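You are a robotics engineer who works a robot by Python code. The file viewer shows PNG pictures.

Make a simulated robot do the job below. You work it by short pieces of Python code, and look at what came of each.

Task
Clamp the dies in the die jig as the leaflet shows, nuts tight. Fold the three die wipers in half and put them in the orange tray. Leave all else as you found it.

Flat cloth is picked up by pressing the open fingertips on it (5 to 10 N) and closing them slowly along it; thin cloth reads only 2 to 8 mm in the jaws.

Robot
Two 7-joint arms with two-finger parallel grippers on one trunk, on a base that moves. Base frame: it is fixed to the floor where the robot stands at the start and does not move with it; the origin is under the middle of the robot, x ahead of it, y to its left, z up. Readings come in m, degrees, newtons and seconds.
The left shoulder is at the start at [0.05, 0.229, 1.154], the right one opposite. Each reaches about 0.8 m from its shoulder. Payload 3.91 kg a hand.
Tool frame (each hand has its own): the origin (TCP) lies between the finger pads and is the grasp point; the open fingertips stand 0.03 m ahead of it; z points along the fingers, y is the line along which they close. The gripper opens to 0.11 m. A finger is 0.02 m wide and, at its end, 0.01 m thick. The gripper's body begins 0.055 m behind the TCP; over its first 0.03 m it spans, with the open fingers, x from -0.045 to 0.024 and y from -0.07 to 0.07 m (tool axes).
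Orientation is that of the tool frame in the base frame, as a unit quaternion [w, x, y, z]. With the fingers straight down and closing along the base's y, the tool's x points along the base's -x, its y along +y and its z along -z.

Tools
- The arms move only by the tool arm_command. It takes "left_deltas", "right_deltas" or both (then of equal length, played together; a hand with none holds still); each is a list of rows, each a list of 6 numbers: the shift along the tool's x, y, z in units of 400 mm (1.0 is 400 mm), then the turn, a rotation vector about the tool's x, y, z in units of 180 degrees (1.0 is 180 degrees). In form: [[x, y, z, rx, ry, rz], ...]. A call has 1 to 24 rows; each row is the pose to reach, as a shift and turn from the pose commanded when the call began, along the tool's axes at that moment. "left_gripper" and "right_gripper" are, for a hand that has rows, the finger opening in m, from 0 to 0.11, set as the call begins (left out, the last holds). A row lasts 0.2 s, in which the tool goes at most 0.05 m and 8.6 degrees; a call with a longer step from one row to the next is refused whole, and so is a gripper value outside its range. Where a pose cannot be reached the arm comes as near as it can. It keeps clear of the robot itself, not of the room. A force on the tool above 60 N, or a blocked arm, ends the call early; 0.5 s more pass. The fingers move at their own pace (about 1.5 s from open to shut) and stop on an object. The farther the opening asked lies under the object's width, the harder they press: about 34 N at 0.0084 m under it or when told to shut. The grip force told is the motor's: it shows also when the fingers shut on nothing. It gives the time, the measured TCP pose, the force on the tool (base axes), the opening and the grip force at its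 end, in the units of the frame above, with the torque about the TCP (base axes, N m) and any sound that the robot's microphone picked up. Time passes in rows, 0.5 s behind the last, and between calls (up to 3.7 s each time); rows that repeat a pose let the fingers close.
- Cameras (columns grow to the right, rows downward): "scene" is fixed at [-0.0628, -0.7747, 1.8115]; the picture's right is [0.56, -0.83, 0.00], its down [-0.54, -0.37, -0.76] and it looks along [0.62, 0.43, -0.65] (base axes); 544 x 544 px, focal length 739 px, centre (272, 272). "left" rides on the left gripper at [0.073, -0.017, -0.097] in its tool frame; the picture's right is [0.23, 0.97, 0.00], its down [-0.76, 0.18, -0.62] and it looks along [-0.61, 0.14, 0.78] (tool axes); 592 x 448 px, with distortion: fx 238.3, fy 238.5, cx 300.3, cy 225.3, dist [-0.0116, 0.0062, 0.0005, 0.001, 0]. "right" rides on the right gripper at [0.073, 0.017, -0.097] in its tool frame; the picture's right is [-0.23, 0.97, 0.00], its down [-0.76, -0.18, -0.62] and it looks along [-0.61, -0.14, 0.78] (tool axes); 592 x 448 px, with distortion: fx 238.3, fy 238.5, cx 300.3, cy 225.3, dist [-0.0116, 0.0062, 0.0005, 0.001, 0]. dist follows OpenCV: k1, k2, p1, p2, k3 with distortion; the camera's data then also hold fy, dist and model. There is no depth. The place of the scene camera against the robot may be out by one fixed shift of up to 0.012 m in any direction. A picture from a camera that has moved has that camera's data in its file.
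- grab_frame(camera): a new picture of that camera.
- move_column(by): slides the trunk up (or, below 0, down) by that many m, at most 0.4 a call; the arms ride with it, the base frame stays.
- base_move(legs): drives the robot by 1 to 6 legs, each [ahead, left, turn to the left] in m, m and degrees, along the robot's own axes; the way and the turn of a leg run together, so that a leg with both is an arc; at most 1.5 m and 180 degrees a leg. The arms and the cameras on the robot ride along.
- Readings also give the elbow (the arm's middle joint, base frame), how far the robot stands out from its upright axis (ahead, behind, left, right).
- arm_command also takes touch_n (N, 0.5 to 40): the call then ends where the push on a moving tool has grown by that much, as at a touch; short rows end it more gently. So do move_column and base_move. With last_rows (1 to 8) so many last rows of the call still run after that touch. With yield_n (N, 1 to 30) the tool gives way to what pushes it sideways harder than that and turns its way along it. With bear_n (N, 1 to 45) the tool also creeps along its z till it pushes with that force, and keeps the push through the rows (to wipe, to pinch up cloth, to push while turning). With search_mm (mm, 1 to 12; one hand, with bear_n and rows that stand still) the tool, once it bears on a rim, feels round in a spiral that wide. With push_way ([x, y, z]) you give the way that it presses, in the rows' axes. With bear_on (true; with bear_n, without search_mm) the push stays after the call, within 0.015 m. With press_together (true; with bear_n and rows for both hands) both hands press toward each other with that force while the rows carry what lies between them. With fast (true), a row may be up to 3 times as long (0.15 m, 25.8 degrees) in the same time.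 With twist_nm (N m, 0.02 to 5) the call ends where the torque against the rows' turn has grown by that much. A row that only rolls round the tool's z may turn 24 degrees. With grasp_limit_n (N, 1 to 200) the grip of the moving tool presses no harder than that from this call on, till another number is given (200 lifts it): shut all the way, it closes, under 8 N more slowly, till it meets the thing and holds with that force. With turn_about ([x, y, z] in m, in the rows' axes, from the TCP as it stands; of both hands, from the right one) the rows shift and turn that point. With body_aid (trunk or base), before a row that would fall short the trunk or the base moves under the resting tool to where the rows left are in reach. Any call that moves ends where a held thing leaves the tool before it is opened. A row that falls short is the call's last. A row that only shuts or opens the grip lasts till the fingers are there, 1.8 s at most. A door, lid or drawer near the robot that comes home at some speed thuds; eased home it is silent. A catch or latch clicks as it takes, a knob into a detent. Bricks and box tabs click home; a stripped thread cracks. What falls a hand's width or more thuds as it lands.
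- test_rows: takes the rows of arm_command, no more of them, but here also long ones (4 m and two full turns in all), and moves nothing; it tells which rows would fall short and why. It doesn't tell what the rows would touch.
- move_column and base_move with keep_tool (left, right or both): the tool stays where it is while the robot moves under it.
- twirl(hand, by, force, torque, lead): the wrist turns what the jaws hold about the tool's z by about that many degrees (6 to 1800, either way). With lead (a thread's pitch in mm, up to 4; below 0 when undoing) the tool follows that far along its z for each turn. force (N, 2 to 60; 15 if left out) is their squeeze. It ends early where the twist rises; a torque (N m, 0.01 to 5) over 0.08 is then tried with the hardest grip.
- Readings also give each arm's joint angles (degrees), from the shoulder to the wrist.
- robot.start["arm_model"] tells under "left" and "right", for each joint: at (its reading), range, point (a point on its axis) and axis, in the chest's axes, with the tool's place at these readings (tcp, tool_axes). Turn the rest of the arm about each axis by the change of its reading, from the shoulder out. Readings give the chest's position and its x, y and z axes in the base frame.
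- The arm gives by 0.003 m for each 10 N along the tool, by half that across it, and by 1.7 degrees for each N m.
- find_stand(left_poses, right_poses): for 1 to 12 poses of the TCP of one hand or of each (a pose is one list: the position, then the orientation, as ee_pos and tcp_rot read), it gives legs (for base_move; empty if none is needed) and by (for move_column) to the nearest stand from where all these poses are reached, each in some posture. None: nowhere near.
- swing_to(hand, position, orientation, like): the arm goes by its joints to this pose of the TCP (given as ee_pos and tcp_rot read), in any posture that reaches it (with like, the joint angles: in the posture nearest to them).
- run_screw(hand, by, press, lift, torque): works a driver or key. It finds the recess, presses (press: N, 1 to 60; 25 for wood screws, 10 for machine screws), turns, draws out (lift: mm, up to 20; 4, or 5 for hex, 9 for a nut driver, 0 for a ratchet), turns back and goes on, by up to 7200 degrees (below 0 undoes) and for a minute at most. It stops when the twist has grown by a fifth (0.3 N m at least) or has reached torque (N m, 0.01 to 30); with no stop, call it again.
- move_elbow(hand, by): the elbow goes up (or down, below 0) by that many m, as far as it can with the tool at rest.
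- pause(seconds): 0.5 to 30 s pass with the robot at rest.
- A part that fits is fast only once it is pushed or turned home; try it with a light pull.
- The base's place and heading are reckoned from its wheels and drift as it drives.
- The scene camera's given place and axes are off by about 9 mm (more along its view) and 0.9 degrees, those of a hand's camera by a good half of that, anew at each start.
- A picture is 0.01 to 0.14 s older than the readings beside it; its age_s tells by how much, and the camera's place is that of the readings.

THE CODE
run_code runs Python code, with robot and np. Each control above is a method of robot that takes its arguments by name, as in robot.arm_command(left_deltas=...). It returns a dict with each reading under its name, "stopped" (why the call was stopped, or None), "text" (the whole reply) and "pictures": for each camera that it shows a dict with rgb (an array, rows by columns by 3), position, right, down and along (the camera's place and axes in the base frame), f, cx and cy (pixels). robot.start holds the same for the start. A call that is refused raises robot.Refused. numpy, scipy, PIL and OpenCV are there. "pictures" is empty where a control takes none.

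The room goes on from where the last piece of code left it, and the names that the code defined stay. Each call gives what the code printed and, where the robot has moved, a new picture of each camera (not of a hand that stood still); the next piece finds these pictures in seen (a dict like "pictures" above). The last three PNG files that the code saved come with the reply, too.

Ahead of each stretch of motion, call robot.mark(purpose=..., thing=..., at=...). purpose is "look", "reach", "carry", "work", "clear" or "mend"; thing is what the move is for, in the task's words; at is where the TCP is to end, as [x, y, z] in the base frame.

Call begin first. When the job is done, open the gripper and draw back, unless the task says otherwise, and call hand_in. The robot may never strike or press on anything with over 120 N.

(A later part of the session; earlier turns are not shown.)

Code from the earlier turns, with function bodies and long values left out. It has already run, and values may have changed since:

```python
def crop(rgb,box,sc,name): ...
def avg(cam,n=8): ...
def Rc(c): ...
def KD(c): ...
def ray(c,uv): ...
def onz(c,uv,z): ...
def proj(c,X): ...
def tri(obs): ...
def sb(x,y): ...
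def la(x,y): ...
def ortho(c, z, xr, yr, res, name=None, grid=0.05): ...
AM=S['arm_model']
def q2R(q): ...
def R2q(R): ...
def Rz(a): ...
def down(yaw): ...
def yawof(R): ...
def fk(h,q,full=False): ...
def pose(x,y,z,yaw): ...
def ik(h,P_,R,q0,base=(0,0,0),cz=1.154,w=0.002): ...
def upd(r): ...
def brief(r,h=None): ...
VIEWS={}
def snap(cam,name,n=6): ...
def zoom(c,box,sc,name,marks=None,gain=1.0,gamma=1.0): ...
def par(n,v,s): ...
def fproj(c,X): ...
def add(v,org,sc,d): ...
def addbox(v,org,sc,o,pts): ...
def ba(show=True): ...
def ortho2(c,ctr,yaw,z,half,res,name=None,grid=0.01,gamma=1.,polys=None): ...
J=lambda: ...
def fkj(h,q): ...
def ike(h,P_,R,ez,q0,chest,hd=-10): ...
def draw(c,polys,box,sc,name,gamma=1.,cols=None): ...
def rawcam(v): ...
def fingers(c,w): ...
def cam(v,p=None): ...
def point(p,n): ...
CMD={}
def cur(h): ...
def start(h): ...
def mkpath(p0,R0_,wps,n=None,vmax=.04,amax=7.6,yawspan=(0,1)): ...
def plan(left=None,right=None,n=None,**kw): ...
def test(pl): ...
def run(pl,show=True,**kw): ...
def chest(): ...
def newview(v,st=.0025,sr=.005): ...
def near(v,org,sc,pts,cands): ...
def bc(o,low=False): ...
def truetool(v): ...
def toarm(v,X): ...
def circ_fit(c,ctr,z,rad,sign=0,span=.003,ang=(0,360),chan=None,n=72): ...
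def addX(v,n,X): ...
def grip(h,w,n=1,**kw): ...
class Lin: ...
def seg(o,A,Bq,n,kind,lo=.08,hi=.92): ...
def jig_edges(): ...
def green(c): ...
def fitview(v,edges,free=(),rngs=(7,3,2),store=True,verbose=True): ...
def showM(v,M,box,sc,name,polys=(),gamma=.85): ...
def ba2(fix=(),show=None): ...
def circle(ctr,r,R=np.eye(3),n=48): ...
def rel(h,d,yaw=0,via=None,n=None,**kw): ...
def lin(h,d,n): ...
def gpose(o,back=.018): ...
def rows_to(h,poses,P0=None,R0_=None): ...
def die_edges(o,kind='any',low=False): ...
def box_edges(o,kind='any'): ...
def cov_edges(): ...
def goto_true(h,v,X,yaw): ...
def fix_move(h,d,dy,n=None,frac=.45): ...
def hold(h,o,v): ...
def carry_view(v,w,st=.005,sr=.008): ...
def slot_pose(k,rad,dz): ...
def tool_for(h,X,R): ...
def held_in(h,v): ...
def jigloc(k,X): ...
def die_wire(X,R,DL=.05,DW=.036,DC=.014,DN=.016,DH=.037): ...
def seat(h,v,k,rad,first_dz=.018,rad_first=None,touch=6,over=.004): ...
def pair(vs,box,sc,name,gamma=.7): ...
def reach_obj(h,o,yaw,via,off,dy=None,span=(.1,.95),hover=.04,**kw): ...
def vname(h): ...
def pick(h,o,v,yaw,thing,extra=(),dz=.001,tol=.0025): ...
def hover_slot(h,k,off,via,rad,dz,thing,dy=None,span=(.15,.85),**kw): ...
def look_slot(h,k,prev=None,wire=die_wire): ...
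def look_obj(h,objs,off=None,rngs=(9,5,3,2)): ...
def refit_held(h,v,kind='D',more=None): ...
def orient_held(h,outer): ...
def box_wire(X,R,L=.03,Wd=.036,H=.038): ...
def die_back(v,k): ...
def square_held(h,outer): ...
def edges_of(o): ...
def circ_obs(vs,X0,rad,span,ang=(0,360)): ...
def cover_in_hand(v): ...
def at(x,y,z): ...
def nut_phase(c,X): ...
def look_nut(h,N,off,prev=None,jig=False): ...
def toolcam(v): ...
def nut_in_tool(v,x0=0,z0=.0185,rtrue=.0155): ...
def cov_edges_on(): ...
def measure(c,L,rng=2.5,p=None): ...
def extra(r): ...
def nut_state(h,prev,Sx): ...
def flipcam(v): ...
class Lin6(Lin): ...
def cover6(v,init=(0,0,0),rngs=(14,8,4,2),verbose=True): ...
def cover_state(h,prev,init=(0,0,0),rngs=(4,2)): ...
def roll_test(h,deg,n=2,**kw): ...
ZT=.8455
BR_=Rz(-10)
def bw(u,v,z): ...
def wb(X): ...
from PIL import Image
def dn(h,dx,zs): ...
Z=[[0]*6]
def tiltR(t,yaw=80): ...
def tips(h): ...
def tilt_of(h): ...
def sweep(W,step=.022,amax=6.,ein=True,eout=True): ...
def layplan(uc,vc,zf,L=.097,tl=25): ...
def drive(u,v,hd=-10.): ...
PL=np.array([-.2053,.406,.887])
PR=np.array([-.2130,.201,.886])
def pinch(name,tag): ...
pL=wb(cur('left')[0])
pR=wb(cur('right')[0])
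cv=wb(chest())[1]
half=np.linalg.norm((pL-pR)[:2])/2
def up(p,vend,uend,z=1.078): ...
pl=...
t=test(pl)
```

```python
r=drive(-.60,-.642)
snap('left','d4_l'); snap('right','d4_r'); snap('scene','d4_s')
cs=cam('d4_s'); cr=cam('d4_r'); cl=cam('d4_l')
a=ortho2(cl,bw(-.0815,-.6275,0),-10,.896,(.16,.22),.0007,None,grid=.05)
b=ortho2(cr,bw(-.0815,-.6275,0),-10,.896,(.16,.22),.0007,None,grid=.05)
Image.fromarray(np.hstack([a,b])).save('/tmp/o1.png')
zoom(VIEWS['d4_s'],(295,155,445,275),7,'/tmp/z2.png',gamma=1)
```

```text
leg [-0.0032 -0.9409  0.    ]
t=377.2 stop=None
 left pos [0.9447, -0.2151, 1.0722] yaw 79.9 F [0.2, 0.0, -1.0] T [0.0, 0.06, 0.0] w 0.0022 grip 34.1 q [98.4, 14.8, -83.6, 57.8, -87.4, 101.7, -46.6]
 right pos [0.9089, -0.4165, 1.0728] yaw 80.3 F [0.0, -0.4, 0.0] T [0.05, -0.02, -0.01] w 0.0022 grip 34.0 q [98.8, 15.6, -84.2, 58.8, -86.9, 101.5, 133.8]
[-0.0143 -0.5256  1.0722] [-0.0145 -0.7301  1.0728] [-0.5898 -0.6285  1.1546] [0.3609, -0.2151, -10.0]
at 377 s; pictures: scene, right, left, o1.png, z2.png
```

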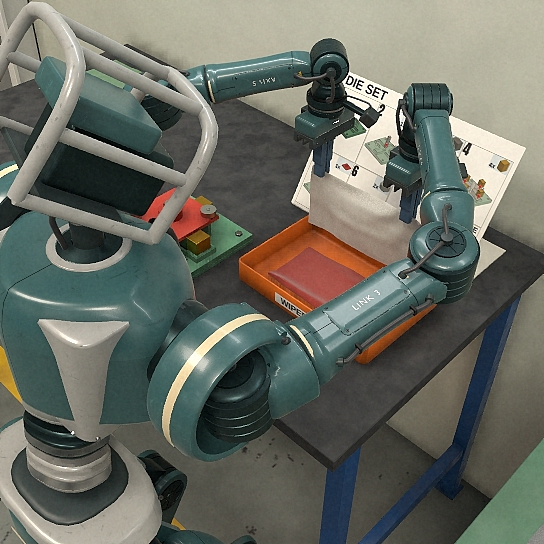

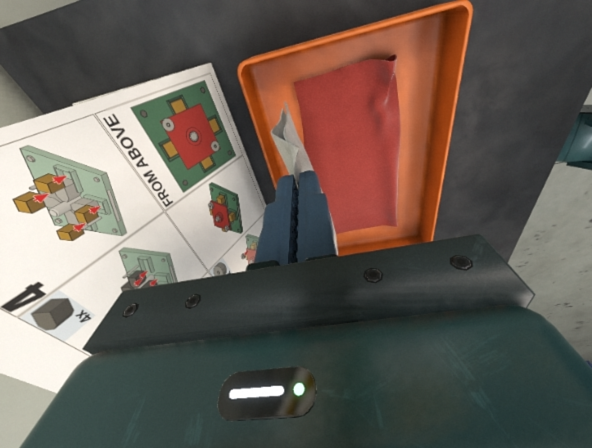

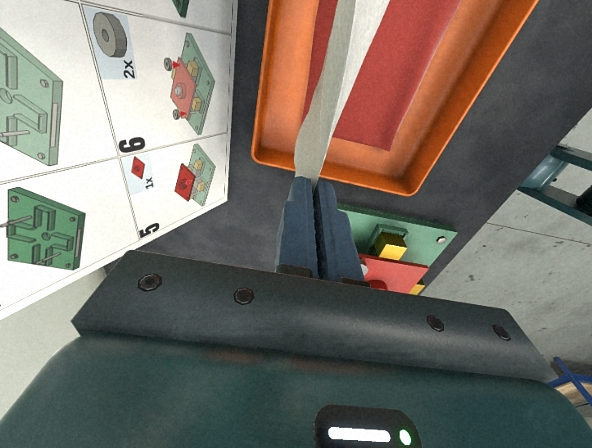

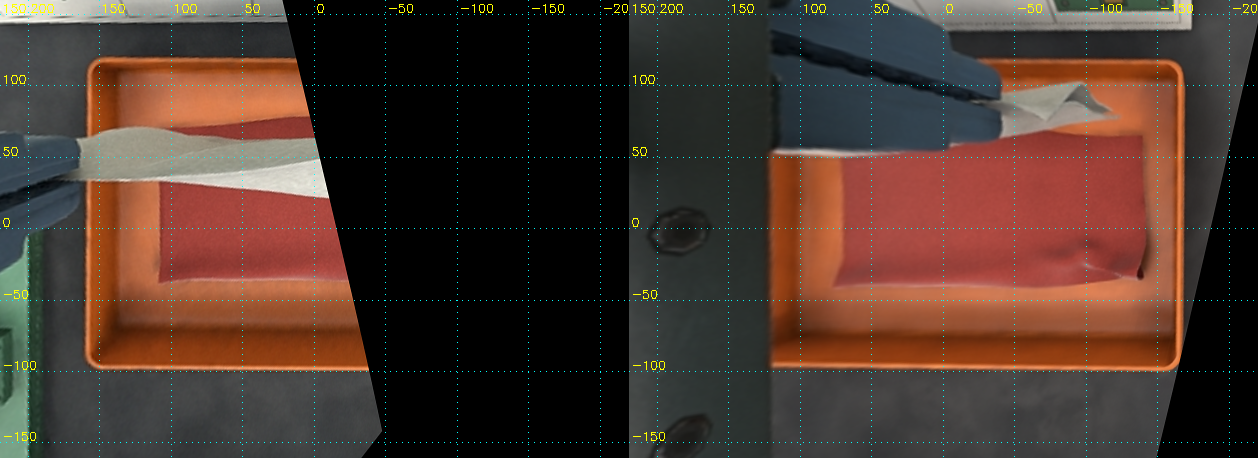

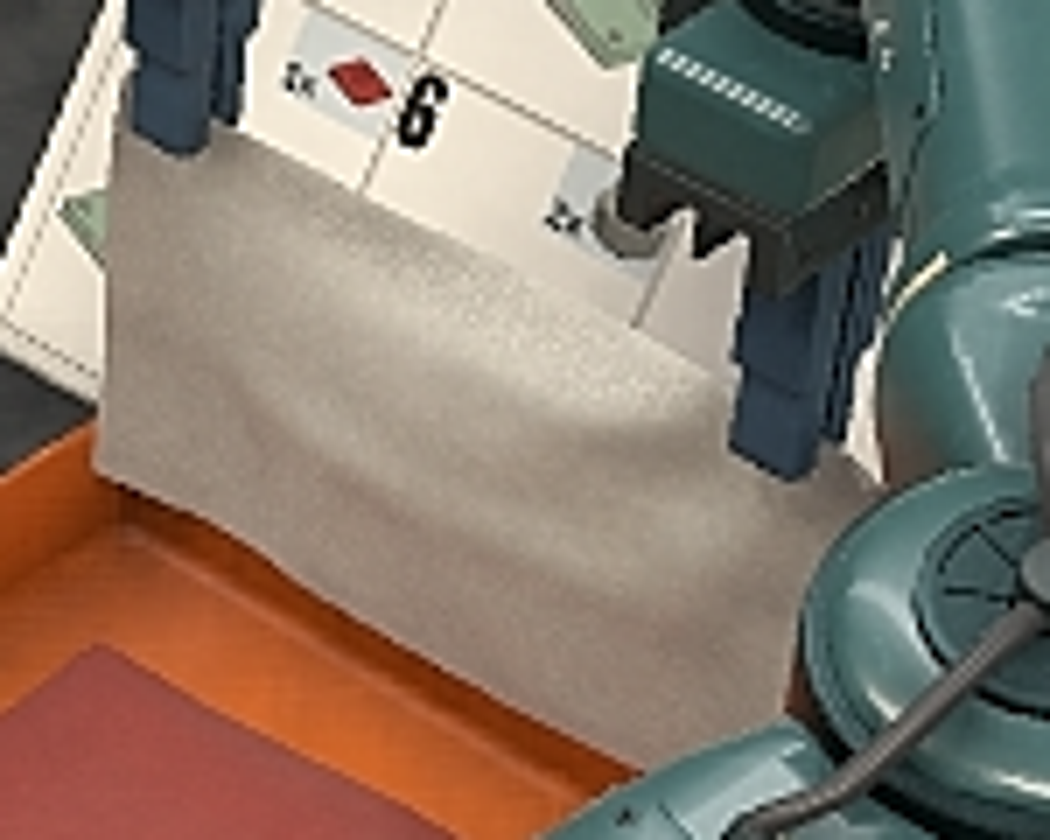

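```python
def layplan(uc,vc,zf,L=.097,tl=25,du=.070,back=.112):
    half=(tips('left')[1]-tips('right')[1])/2; u0=uc+du; z0=zf+L+.003; k=(L-.011)/.086; m=back/.111
    prof=[(0.002,.028,0,1.5),(-.004,.004,1,1.1),(-.027*m,-.011,5,1),(-.052*m,-.029*(1+k)/2,11,1),(-.077*m,-.052*(1+2*k)/3,17,1),(-.099*m,-.075*k*.97,22,1),(-.111*m,-L+.011,tl,.8)]
    return sweep({h:[(u0+a,vc+s*half,z0+b,t,k) for a,b,t,k in prof] for h,s in(('left',1),('right',-1))})
TC=np.array([-.0725,-.6315])
pl=layplan(TC[0],TC[1],ZT+.009,L=.116,back=.114)
for p,R in pl['right']: print((wb(p+.03*R[:,2])-[TC[0],TC[1],0]).round(3))
t=test(pl)
def traylook(tag,z):
    snap('left',tag+'_l'); snap('right',tag+'_r'); snap('scene',tag+'_s')
    cr=cam(tag+'_r'); cl=cam(tag+'_l')
    a=ortho2(cl,bw(TC[0],TC[1],0),-10,z,(.12,.17),.0005,None,grid=.025)
    b=ortho2(cr,bw(TC[0],TC[1],0),-10,z,(.12,.17),.0005,None,grid=.025)
    Image.fromarray(np.hstack([a,b])).save('/tmp/o1.png')
    zoom(VIEWS[tag+'_s'],(220,170,460,380),4,'/tmp/z.png')
if 'every row' in t:
    robot.mark(purpose='carry',thing='white die wiper',at=[float(x) for x in pl['left'][-1][0]])
    r=run(pl); traylook('d5',ZT+.010)
```

```text
[ 0.066 -0.101  1.029]
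[ 0.072 -0.102  0.998]
[ 0.062 -0.102  0.974]
[ 0.043 -0.102  0.963]
[ 0.026 -0.102  0.95 ]
[ 0.01  -0.102  0.935]
[-0.004 -0.102  0.92 ]
[-0.018 -0.102  0.903]
[-0.031 -0.102  0.886]
[-0.04  -0.102  0.874]
[-0.044 -0.102  0.868]
11 rows: every row is in reach
t=379.9 stop=None
 left pos [0.8308, -0.1986, 0.8954] yaw 80.2 F [0.5, 0.1, -1.1] T [-0.02, 0.04, -0.01] w 0.0022 grip 34.0 q [81.7, 34.3, -97.1, 113.9, -126.1, 78.9, -5.0]
t=379.9 stop=None
 right pos [0.7955, -0.3996, 0.8953] yaw 80.0 F [0.2, -1.3, 0.1] T [0.15, 0.06, 0.05] w 0.0022 grip 34.1 q [77.9, 36.2, -92.8, 114.8, -128.0, 81.3, 172.5]
at 380 s; pictures: scene, right, left, o1.png, z.png
```

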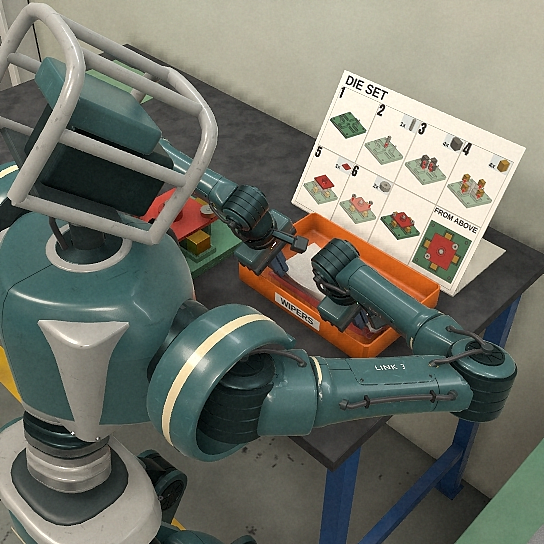

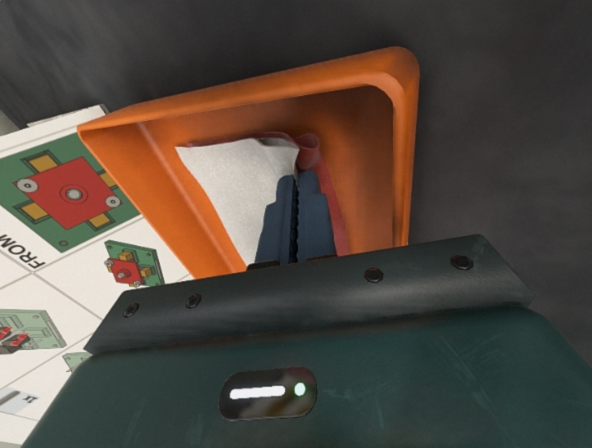

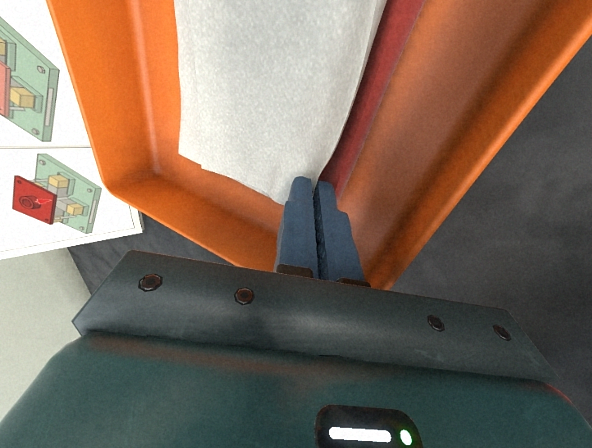

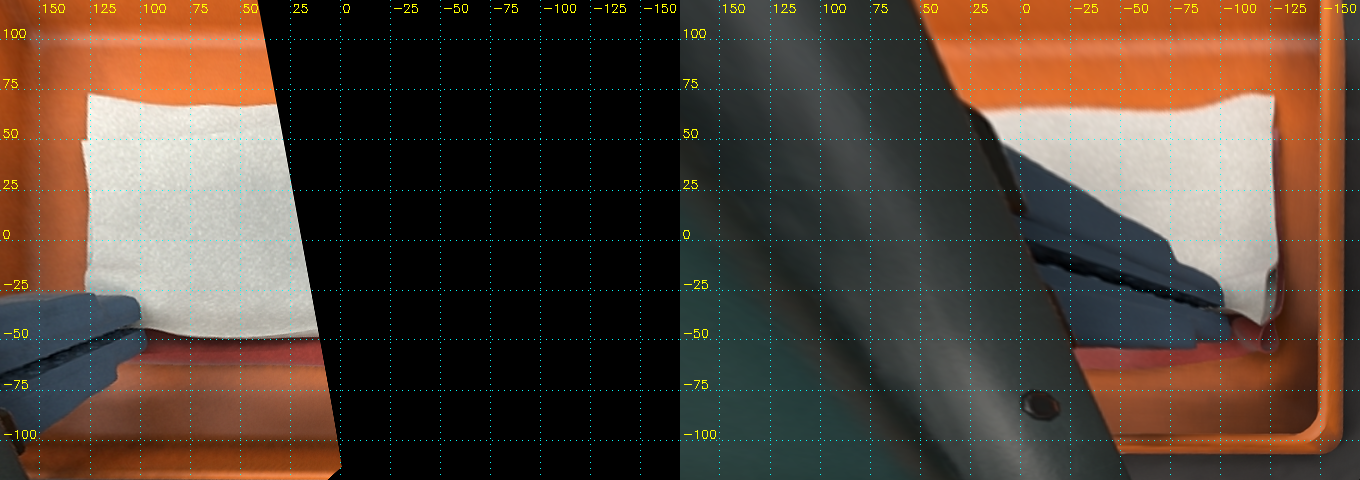

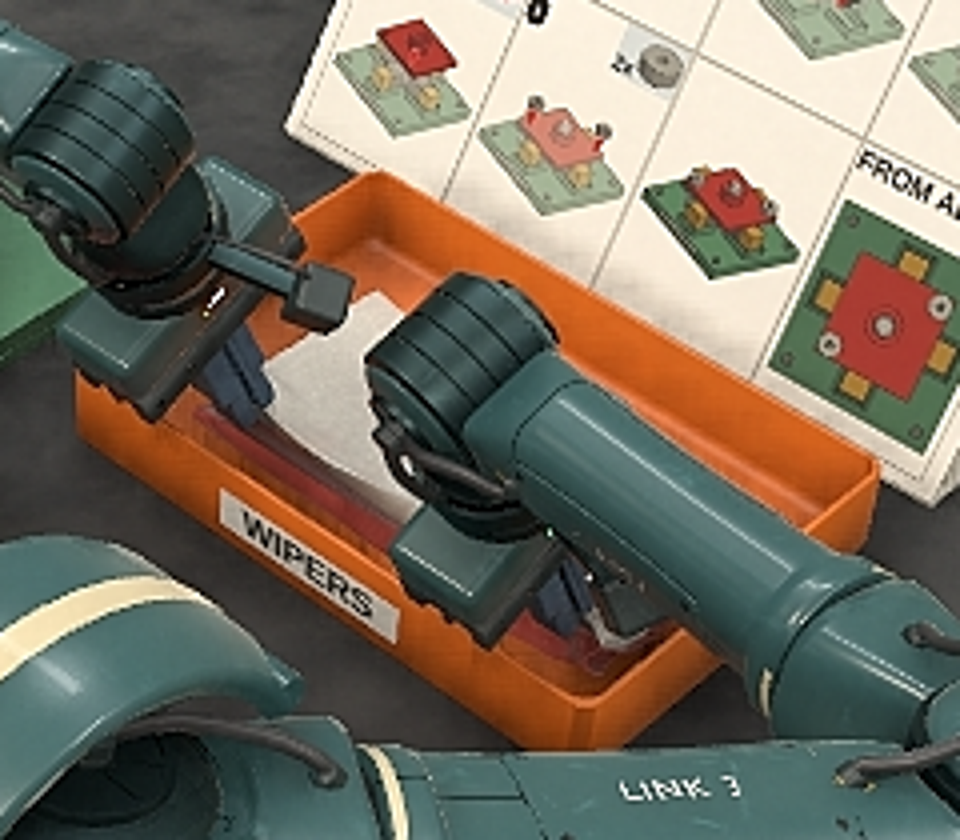

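```python
cv=wb(chest())[1]; cu=wb(chest())[0]
W={h:[(tips(h)[0]-.009,tips(h)[1],tips(h)[2]+.012,22,.7),(tips(h)[0]-.019,tips(h)[1],tips(h)[2]+.042,12,1),(tips(h)[0]+.0,cv+s*.102,.96,3,1.5),(tips(h)[0]+.03,cv+s*.102,.995,0,1.5)] for h,s in(('left',1),('right',-1))}
pl=sweep(W)
pl={h:[start(h)]+ps for h,ps in pl.items()}
for p,R in pl['right']: print((wb(p+.03*R[:,2])-[TC[0],TC[1],0]).round(3))
t=test(pl)
if 'every row' in t:
    robot.mark(purpose='clear',thing='white die wiper',at=[float(x) for x in pl['left'][-1][0]])
    r=run(pl,left_gripper=.026,right_gripper=.026); traylook('d6',ZT+.010)
```

```text
[-0.044 -0.102  0.868]
[-0.049 -0.102  0.874]
[-0.056 -0.102  0.886]
[-0.062 -0.102  0.901]
[-0.062 -0.102  0.921]
[-0.052 -0.099  0.945]
[-0.037 -0.098  0.971]
[-0.022 -0.098  0.988]
[-0.014 -0.098  0.995]
9 rows: every row is in reach
t=382.9 stop=None
 left pos [0.8739, -0.203, 1.025] yaw 80.0 F [0.0, 0.0, -1.2] T [-0.01, 0.01, 0.0] w 0.0263 grip 0.0 q [93.7, 25.8, -84.2, 84.9, -87.1, 97.8, -30.6]
t=382.9 stop=None
 right pos [0.8377, -0.403, 1.0257] yaw 79.9 F [0.1, -0.2, 0.0] T [0.01, 0.01, 0.0] w 0.0259 grip 0.2 q [90.8, 26.0, -79.9, 85.8, -90.1, 100.6, 150.1]
at 383 s; pictures: scene, right, left, o1.png, z.png
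```

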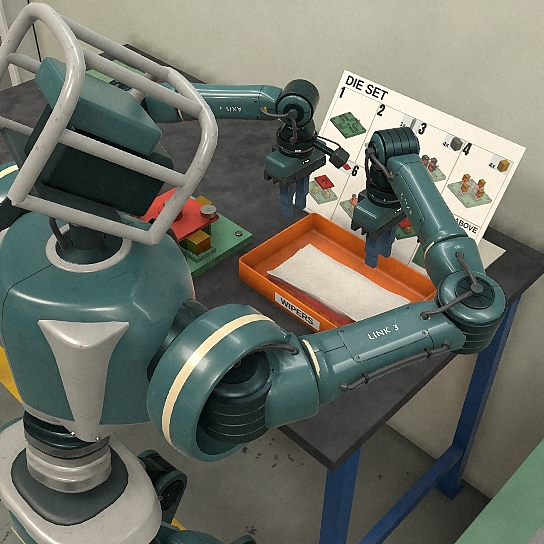

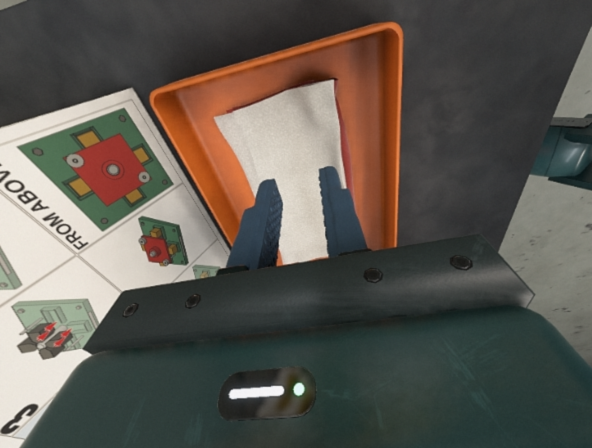

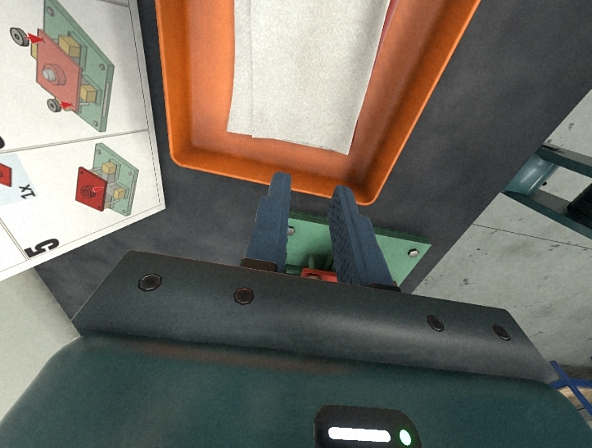

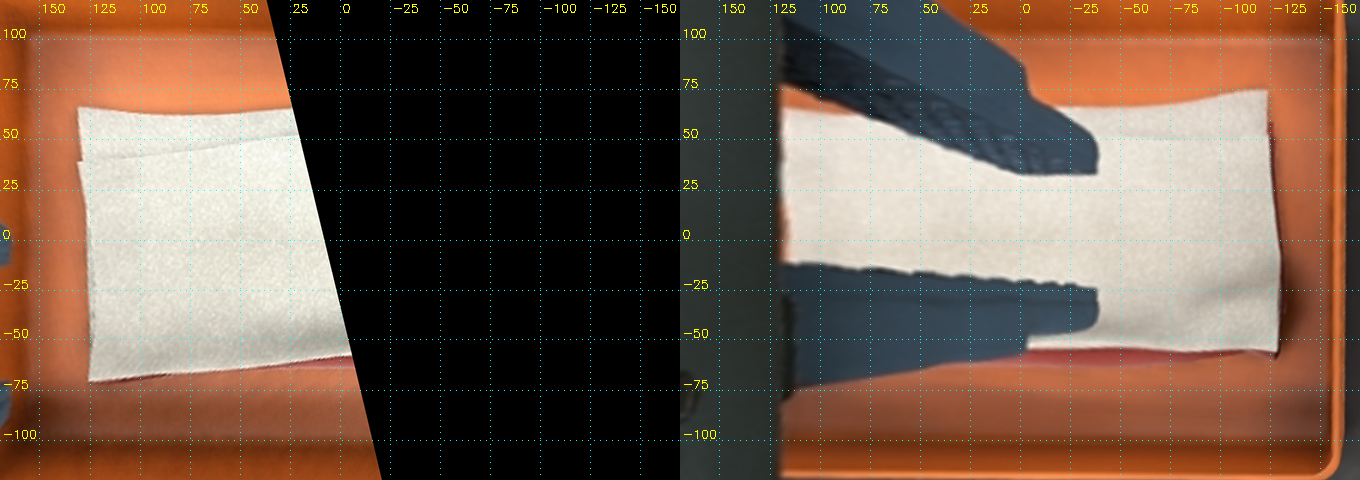

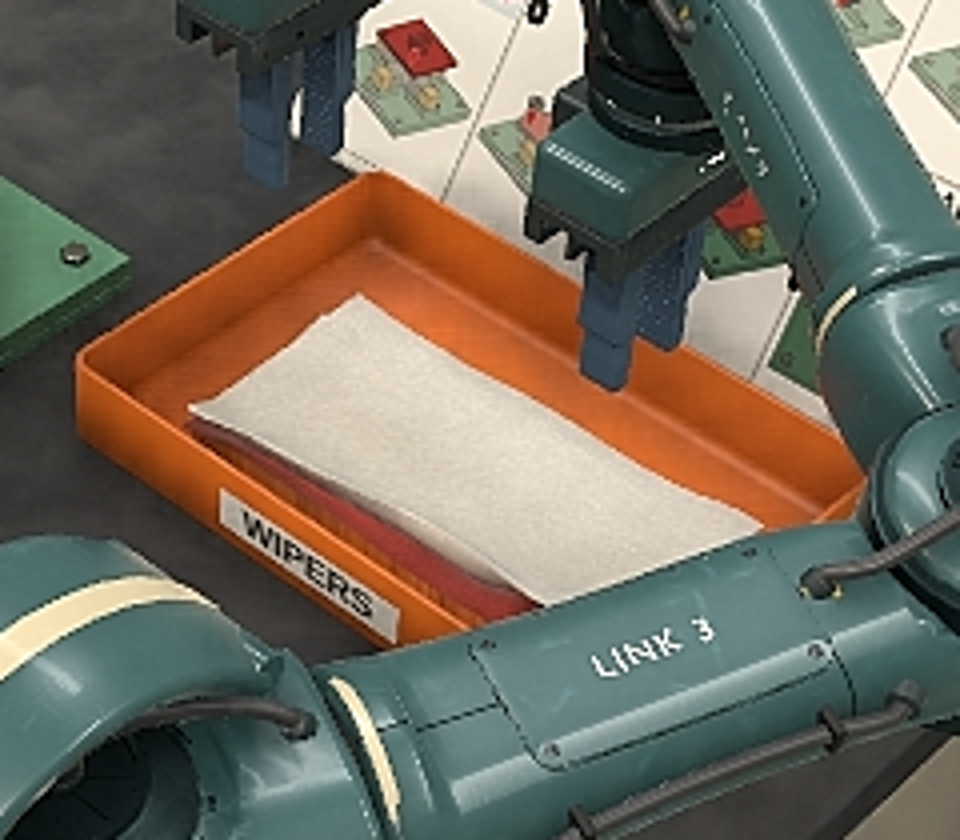

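```python
pl=sweep({'left':[(TC[0]+.0,TC[1]+.098,.90,0,1.6),(TC[0]+.002,TC[1]+.097,.8625,0,.8)],'right':[(TC[0]+.006,TC[1]-.098,.90,0,1.6),(TC[0]+.010,TC[1]-.098,.8615,0,.8)]})
t=test(pl)
robot.mark(purpose='mend',thing='white die wiper',at=[float(x) for x in bw(TC[0]+.025,TC[1]+.097,.888)])
r=run(pl)
def slide(ds,still=4,n=3,f=2):
    pl={}
    for h,d in ds.items():
        p,R=start(h); d=BR_@np.r_[d,0]; ks=np.linspace(0,1,n+1)[1:]
        pl[h]=[(p,R)]*still+[(p+d*k,R) for k in ks]
    return run(pl,bear_n=f)
r=slide({'left':[.009,0],'right':[.008,0]},still=5)
def traylook2(tag,z):
    snap('left',tag+'_l'); snap('right',tag+'_r')
    cr=cam(tag+'_r'); cl=cam(tag+'_l')
    a=ortho2(cl,bw(TC[0],TC[1]+.08,0),-10,z,(.10,.08),.00025,None,grid=.025,gamma=1.6)
    b=ortho2(cr,bw(TC[0],TC[1]-.08,0),-10,z,(.10,.08),.00025,None,grid=.025,gamma=1.6)
    Image.fromarray(np.hstack([a,b])).save('/tmp/o1.png')
traylook2('d7',ZT+.010)
```

```text
6 rows: every row is in reach
t=384.4 stop=None
 left pos [0.8882, -0.2141, 0.892] yaw 80.0 F [0.2, -0.1, -1.0] T [0.02, 0.03, 0.0] w 0.0263 grip 0.0 q [82.3, 22.7, -91.5, 79.1, -96.1, 84.4, -33.3]
t=384.4 stop=None
 right pos [0.8615, -0.4072, 0.8914] yaw 80.0 F [0.1, -0.3, 0.5] T [0.04, 0.01, 0.02] w 0.0259 grip 0.1 q [79.0, 23.6, -86.4, 78.2, -99.9, 87.4, 144.9]
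  left off by [-0.0007 -0.0002 -0.0074]
  right off by [-0.0006  0.0007 -0.0055]
t=386.4 stop=None
 left pos [0.8959, -0.2159, 0.8851] yaw 80.0 F [-2.4, 1.0, 3.6] T [0.0, 0.07, 0.02] w 0.0263 grip 0.0 q [81.7, 21.4, -91.7, 76.0, -96.3, 83.9, -35.1]
t=386.4 stop=None
 right pos [0.8691, -0.4083, 0.886] yaw 80.0 F [0.1, -0.1, 0.3] T [0.0, 0.0, 0.01] w 0.0259 grip 0.1 q [78.6, 22.4, -86.5, 75.3, -100.2, 86.7, 143.1]
at 386 s; pictures: scene, right, left, o1.png
```

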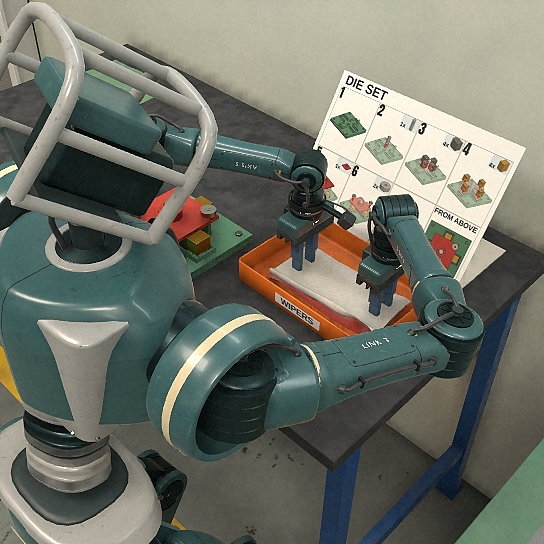

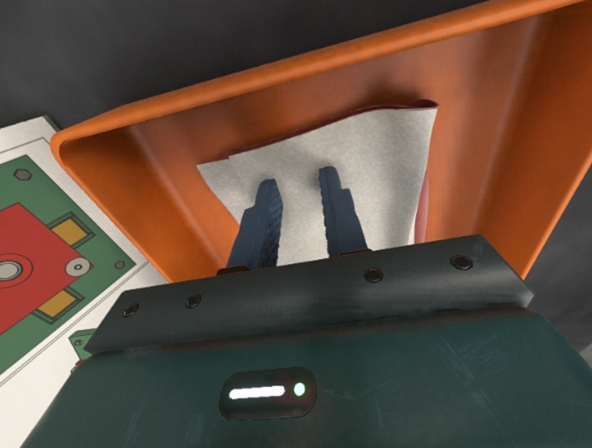

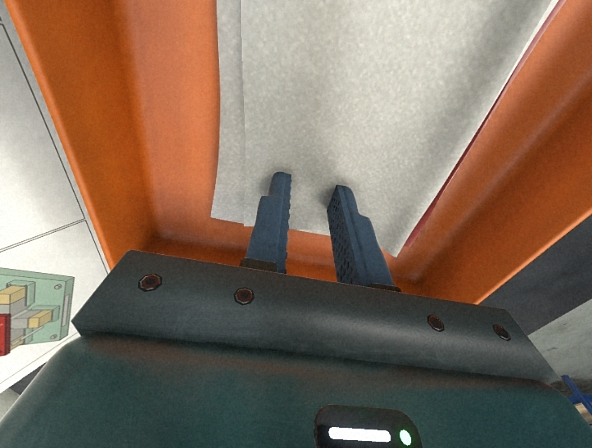

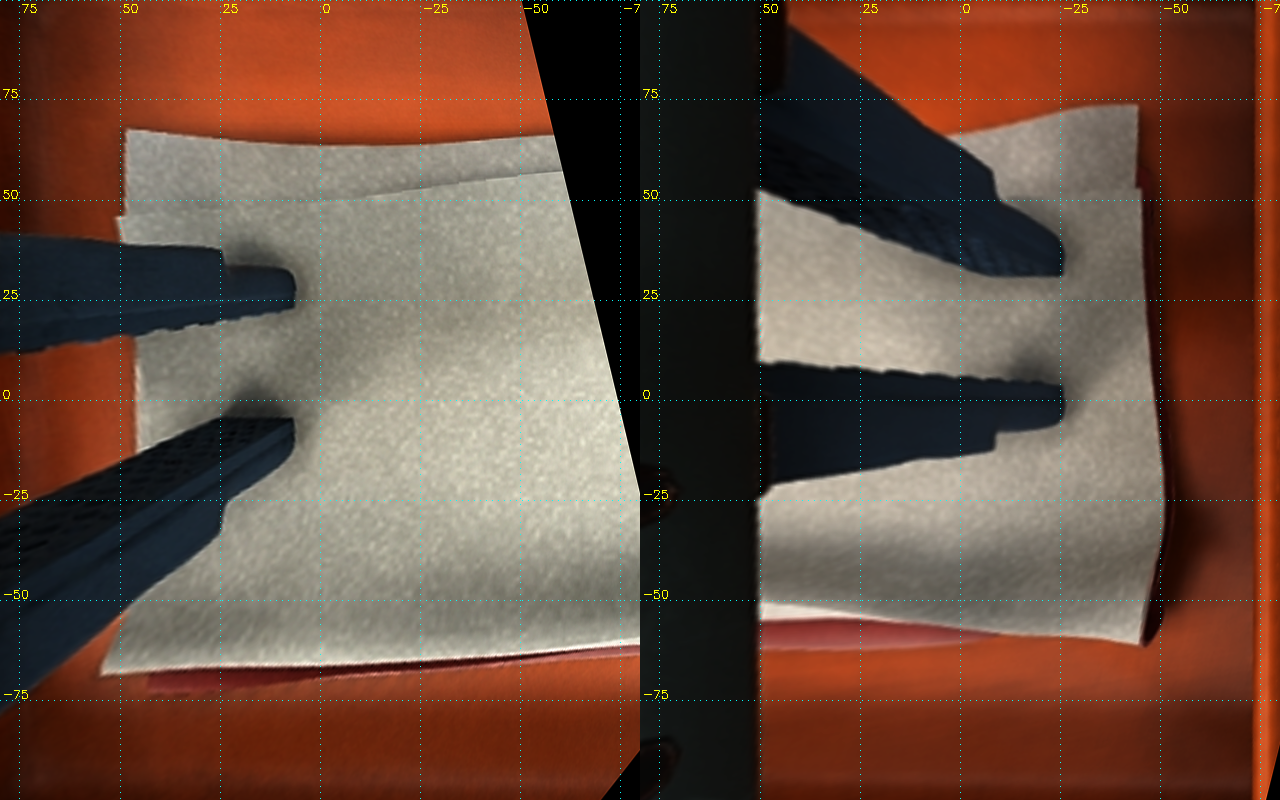

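```python
r=slide({'left':[.018,-.001],'right':[.018,0]},still=3,n=4,f=3)
traylook2('d8',ZT+.010)
```

```text
right off by [-0.0002 -0.0008 -0.0019]
t=388.3 stop=None
 left pos [0.9139, -0.22, 0.8855] yaw 80.1 F [-1.1, 0.4, 1.5] T [0.0, 0.05, 0.01] w 0.0263 grip 0.0 q [81.8, 18.8, -91.4, 69.8, -95.9, 83.9, -38.8]
t=388.3 stop=None
 right pos [0.8866, -0.4122, 0.8841] yaw 80.0 F [-0.9, 0.3, 2.5] T [-0.01, 0.03, 0.0] w 0.0259 grip 0.0 q [78.8, 20.0, -86.4, 69.2, -100.0, 86.3, 139.5]
at 388 s; pictures: scene, right, left, o1.png
```

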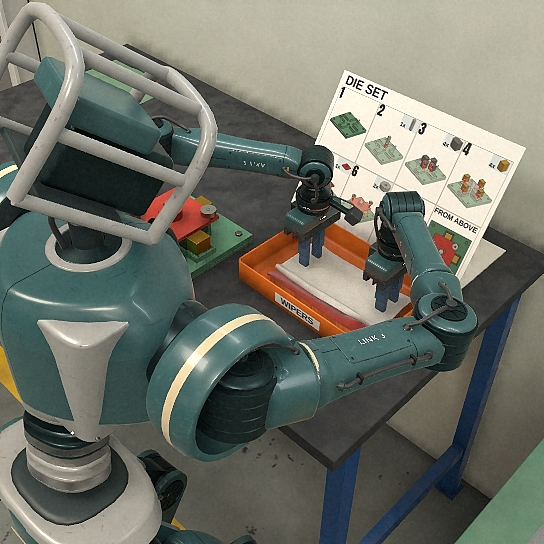

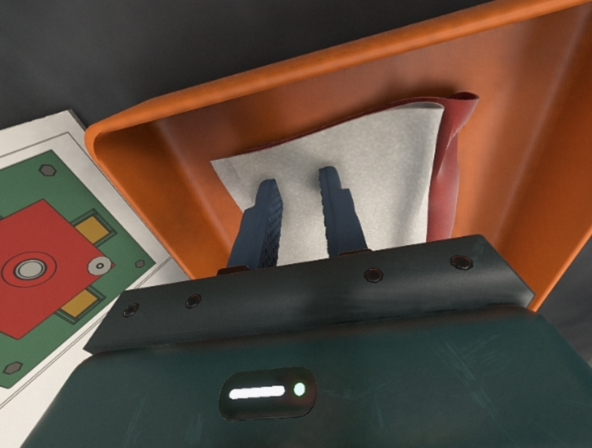

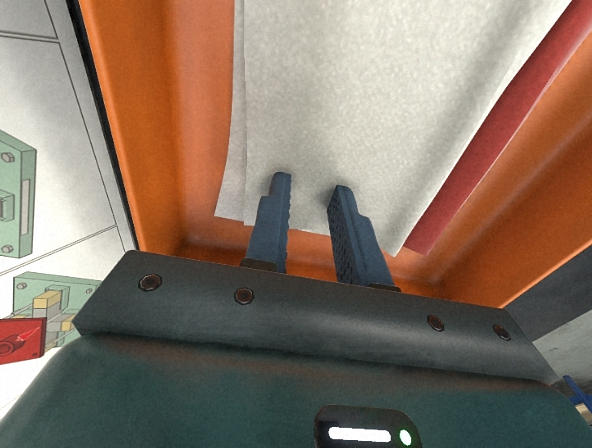

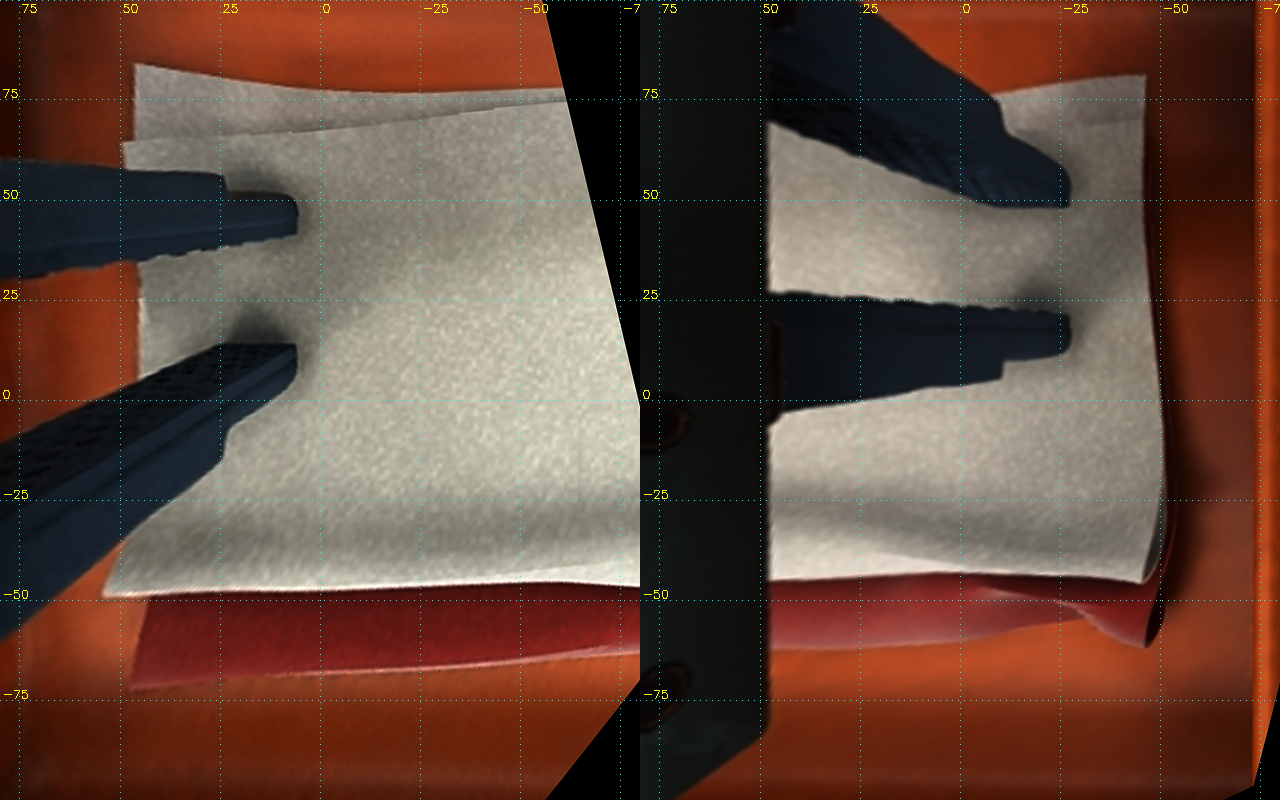

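```python
for tag in ('d3','d0'):
    cl=cam(tag+'_l'); cr=cam(tag+'_r')
    a=ortho2(cl,bw(.08,.33,0),-10,ZT+.002,(.16,.17),.0005,None,grid=.025)
    b=ortho2(cr,bw(.08,.33,0),-10,ZT+.002,(.16,.17),.0005,None,grid=.025)
    Image.fromarray(np.hstack([a,b])).save('/tmp/o_%s.png'%tag)
for uu in (-.55,-.54,-.53,-.52):
    ch=bw(uu,.33,1.154)
    for h,s,q0 in (('left',1,[80,15,-90,50,-96,84,-45]),('right',-1,[80,15,-90,50,-96,84,135])):
        q,e,el=ike(h,bw(.085,.33+s*.102,.877),down(79),1.09,q0,ch); print(uu,h,q.round(0),round(e,4))
print(AM['left']['range'])
```

```text
-0.55 left [  77.   -1.  -65.   24. -118.   87.  -68.] 0.0
-0.55 right [  77.   -1.  -66.   24. -118.   87.  114.] 0.0
-0.54 left [  77.    4.  -76.   34. -108.   87.  -62.] 0.0
-0.54 right [  77.    4.  -76.   34. -108.   87.  120.] 0.0
-0.53 left [  77.    7.  -79.   41. -105.   87.  -58.] 0.0
-0.53 right [  77.    7.  -79.   41. -105.   87.  124.] 0.0
-0.52 left [  77.   10.  -81.   47. -104.   87.  -55.] 0.0
-0.52 right [  77.   10.  -81.   47. -104.   87.  127.] 0.0
[[-66.0, 170.0], [-23.0, 147.0], [-147.0, 147.0], [2.0, 144.0], [-164.0, 164.0], [-115.0, 115.0], [-172.0, 172.0]]
at 388 s; pictures: o_d3.png, o_d0.png
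```

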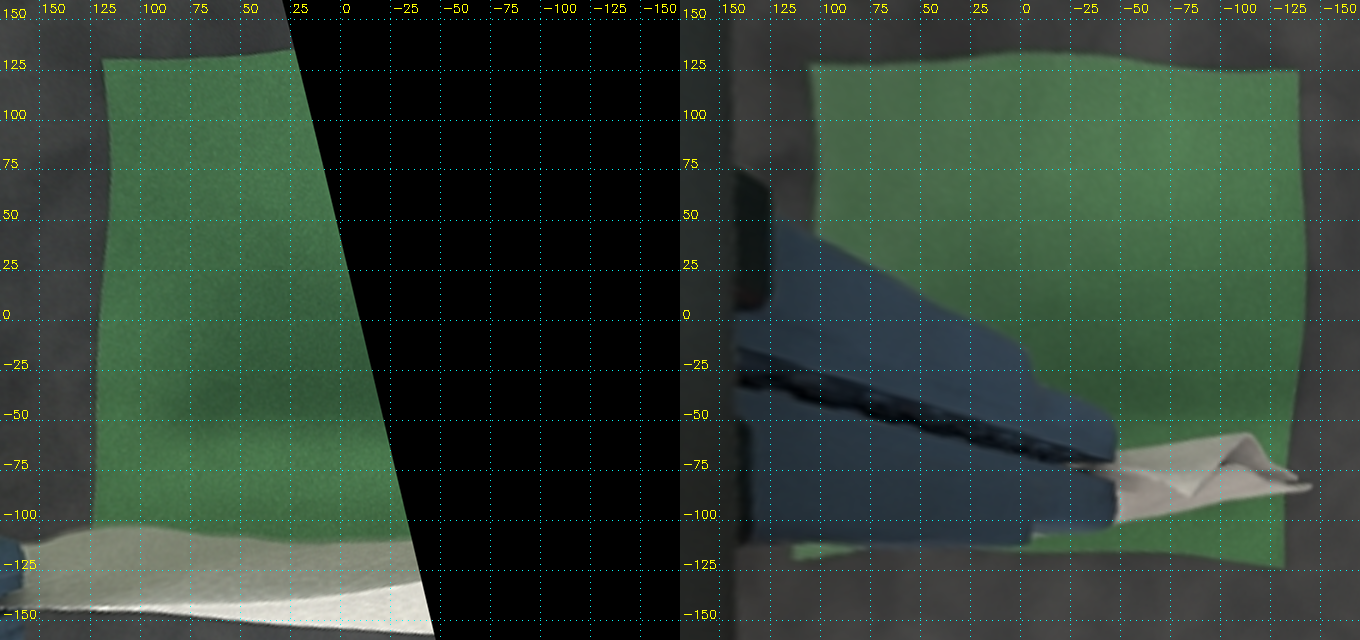

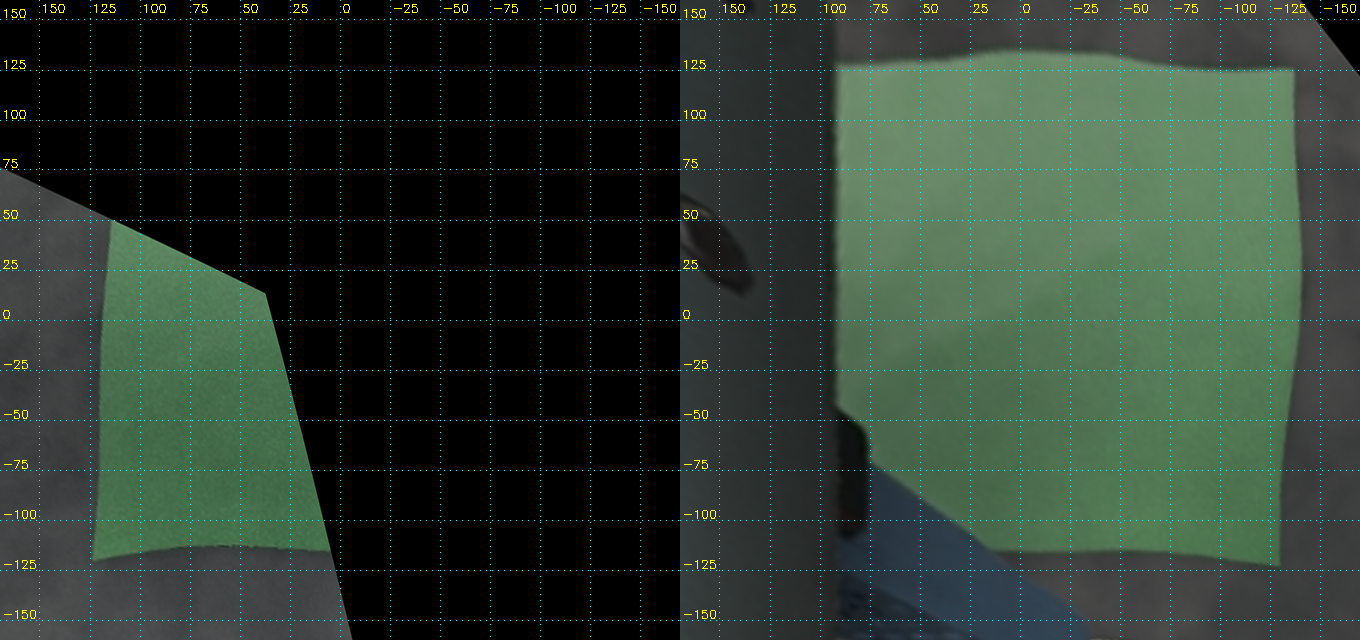

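```python
cv=wb(chest())[1]
pl=sweep({h:[(tips(h)[0],tips(h)[1],.89,0,1.3),(TC[0]+.04,cv+s*.102,.975,0,1.7)] for h,s in(('left',1),('right',-1))})
t=test(pl)
robot.mark(purpose='clear',thing='white die wiper',at=[float(x) for x in pl['left'][-1][0]])
r=run(pl); traylook('d9',ZT+.010)
```

```text
6 rows: every row is in reach
t=390.0 stop=None
 left pos [0.9264, -0.2116, 1.0037] yaw 80.2 F [0.1, 0.3, -1.0] T [-0.05, 0.03, 0.0] w 0.0263 grip 0.1 q [92.2, 19.9, -86.1, 69.3, -89.6, 94.7, -40.7]
t=390.0 stop=None
 right pos [0.8913, -0.4135, 1.0036] yaw 79.8 F [0.3, -0.2, 0.3] T [0.02, 0.02, 0.01] w 0.0259 grip 0.0 q [89.3, 20.2, -81.1, 69.6, -93.4, 97.6, 139.5]
at 390 s; pictures: scene, right, left, o1.png, z.png
```

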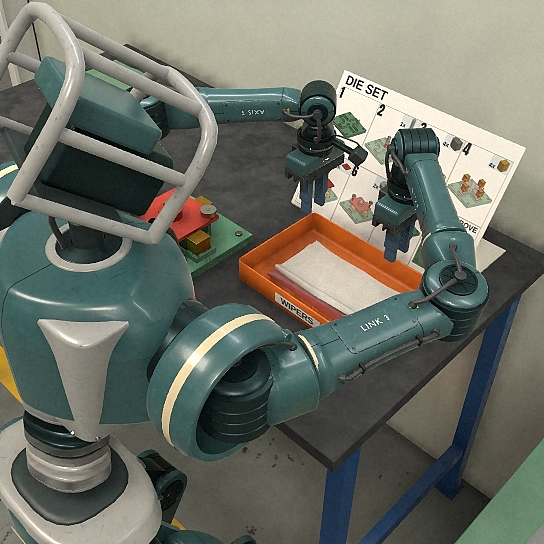

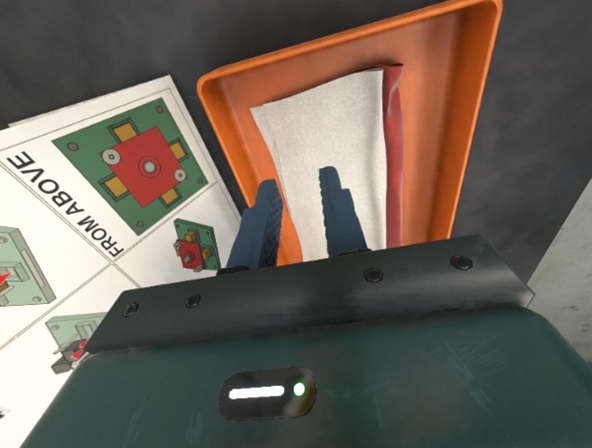

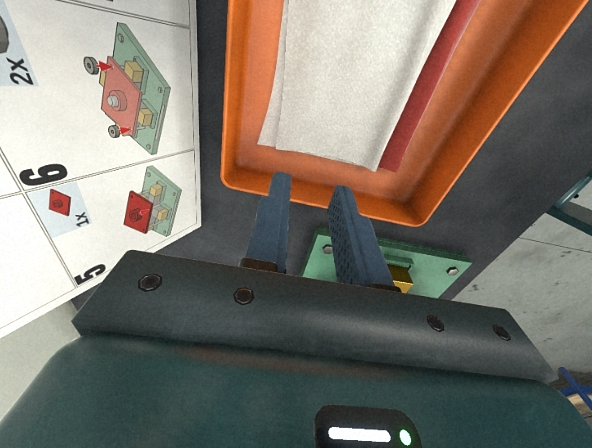

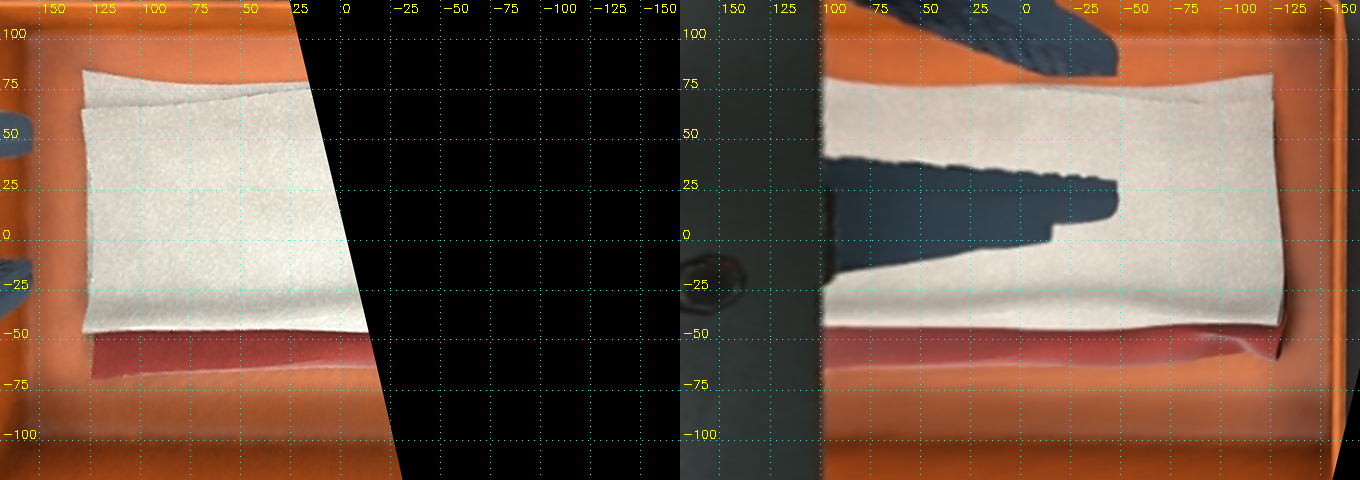

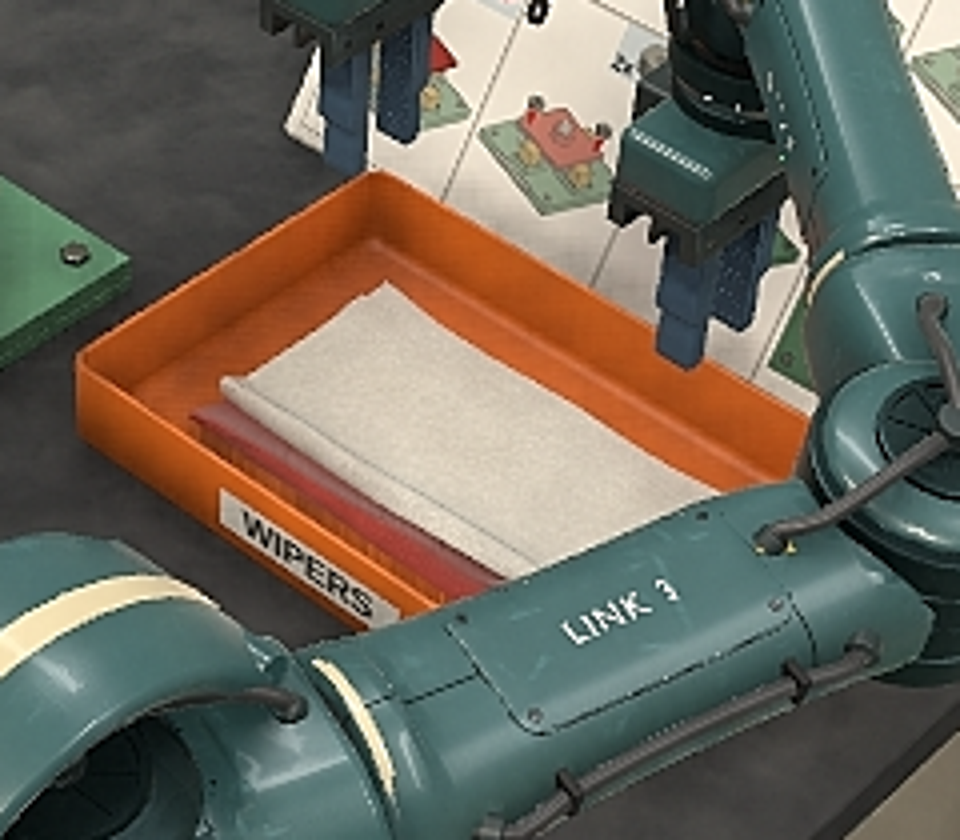

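```python
robot.mark(purpose='reach',thing='green die wiper',at=[float(x) for x in bw(.086,.425,.879)])
r=drive(-.542,.338)
snap('left','e0_l'); snap('right','e0_r'); snap('scene','e0_s')
cr=cam('e0_r'); cl=cam('e0_l')
a=ortho2(cl,bw(.083,.323,0),-10,ZT+.002,(.16,.17),.0005,None,grid=.025)
b=ortho2(cr,bw(.083,.323,0),-10,ZT+.002,(.16,.17),.0005,None,grid=.025)
Image.fromarray(np.hstack([a,b])).save('/tmp/o1.png')
```

```text
leg [0.0483 0.966  0.    ]
t=402.6 stop=stopped in leg 1: the robot was blocked (the scanner: something stands in the base's way); the commanded pose is now the measured one
 left pos [1.1293, 0.6795, 1.003] yaw 79.8 F [0.2, -0.1, -1.2] T [0.0, 0.05, 0.01] w 0.0263 grip 0.0 q [92.2, 19.9, -86.2, 69.3, -89.6, 94.7, -40.6]
 right pos [1.0929, 0.4779, 1.0032] yaw 79.4 F [0.4, -0.5, 0.0] T [0.07, 0.04, 0.01] w 0.0259 grip 0.1 q [89.3, 20.2, -81.1, 69.7, -93.4, 97.6, 139.5]
[0.0122 0.3875 1.003 ] [0.0114 0.1826 1.0032] [-0.5457  0.2878  1.1541] [0.5635, 0.6765, -10.0]
at 403 s; pictures: scene, right, left, o1.png
```

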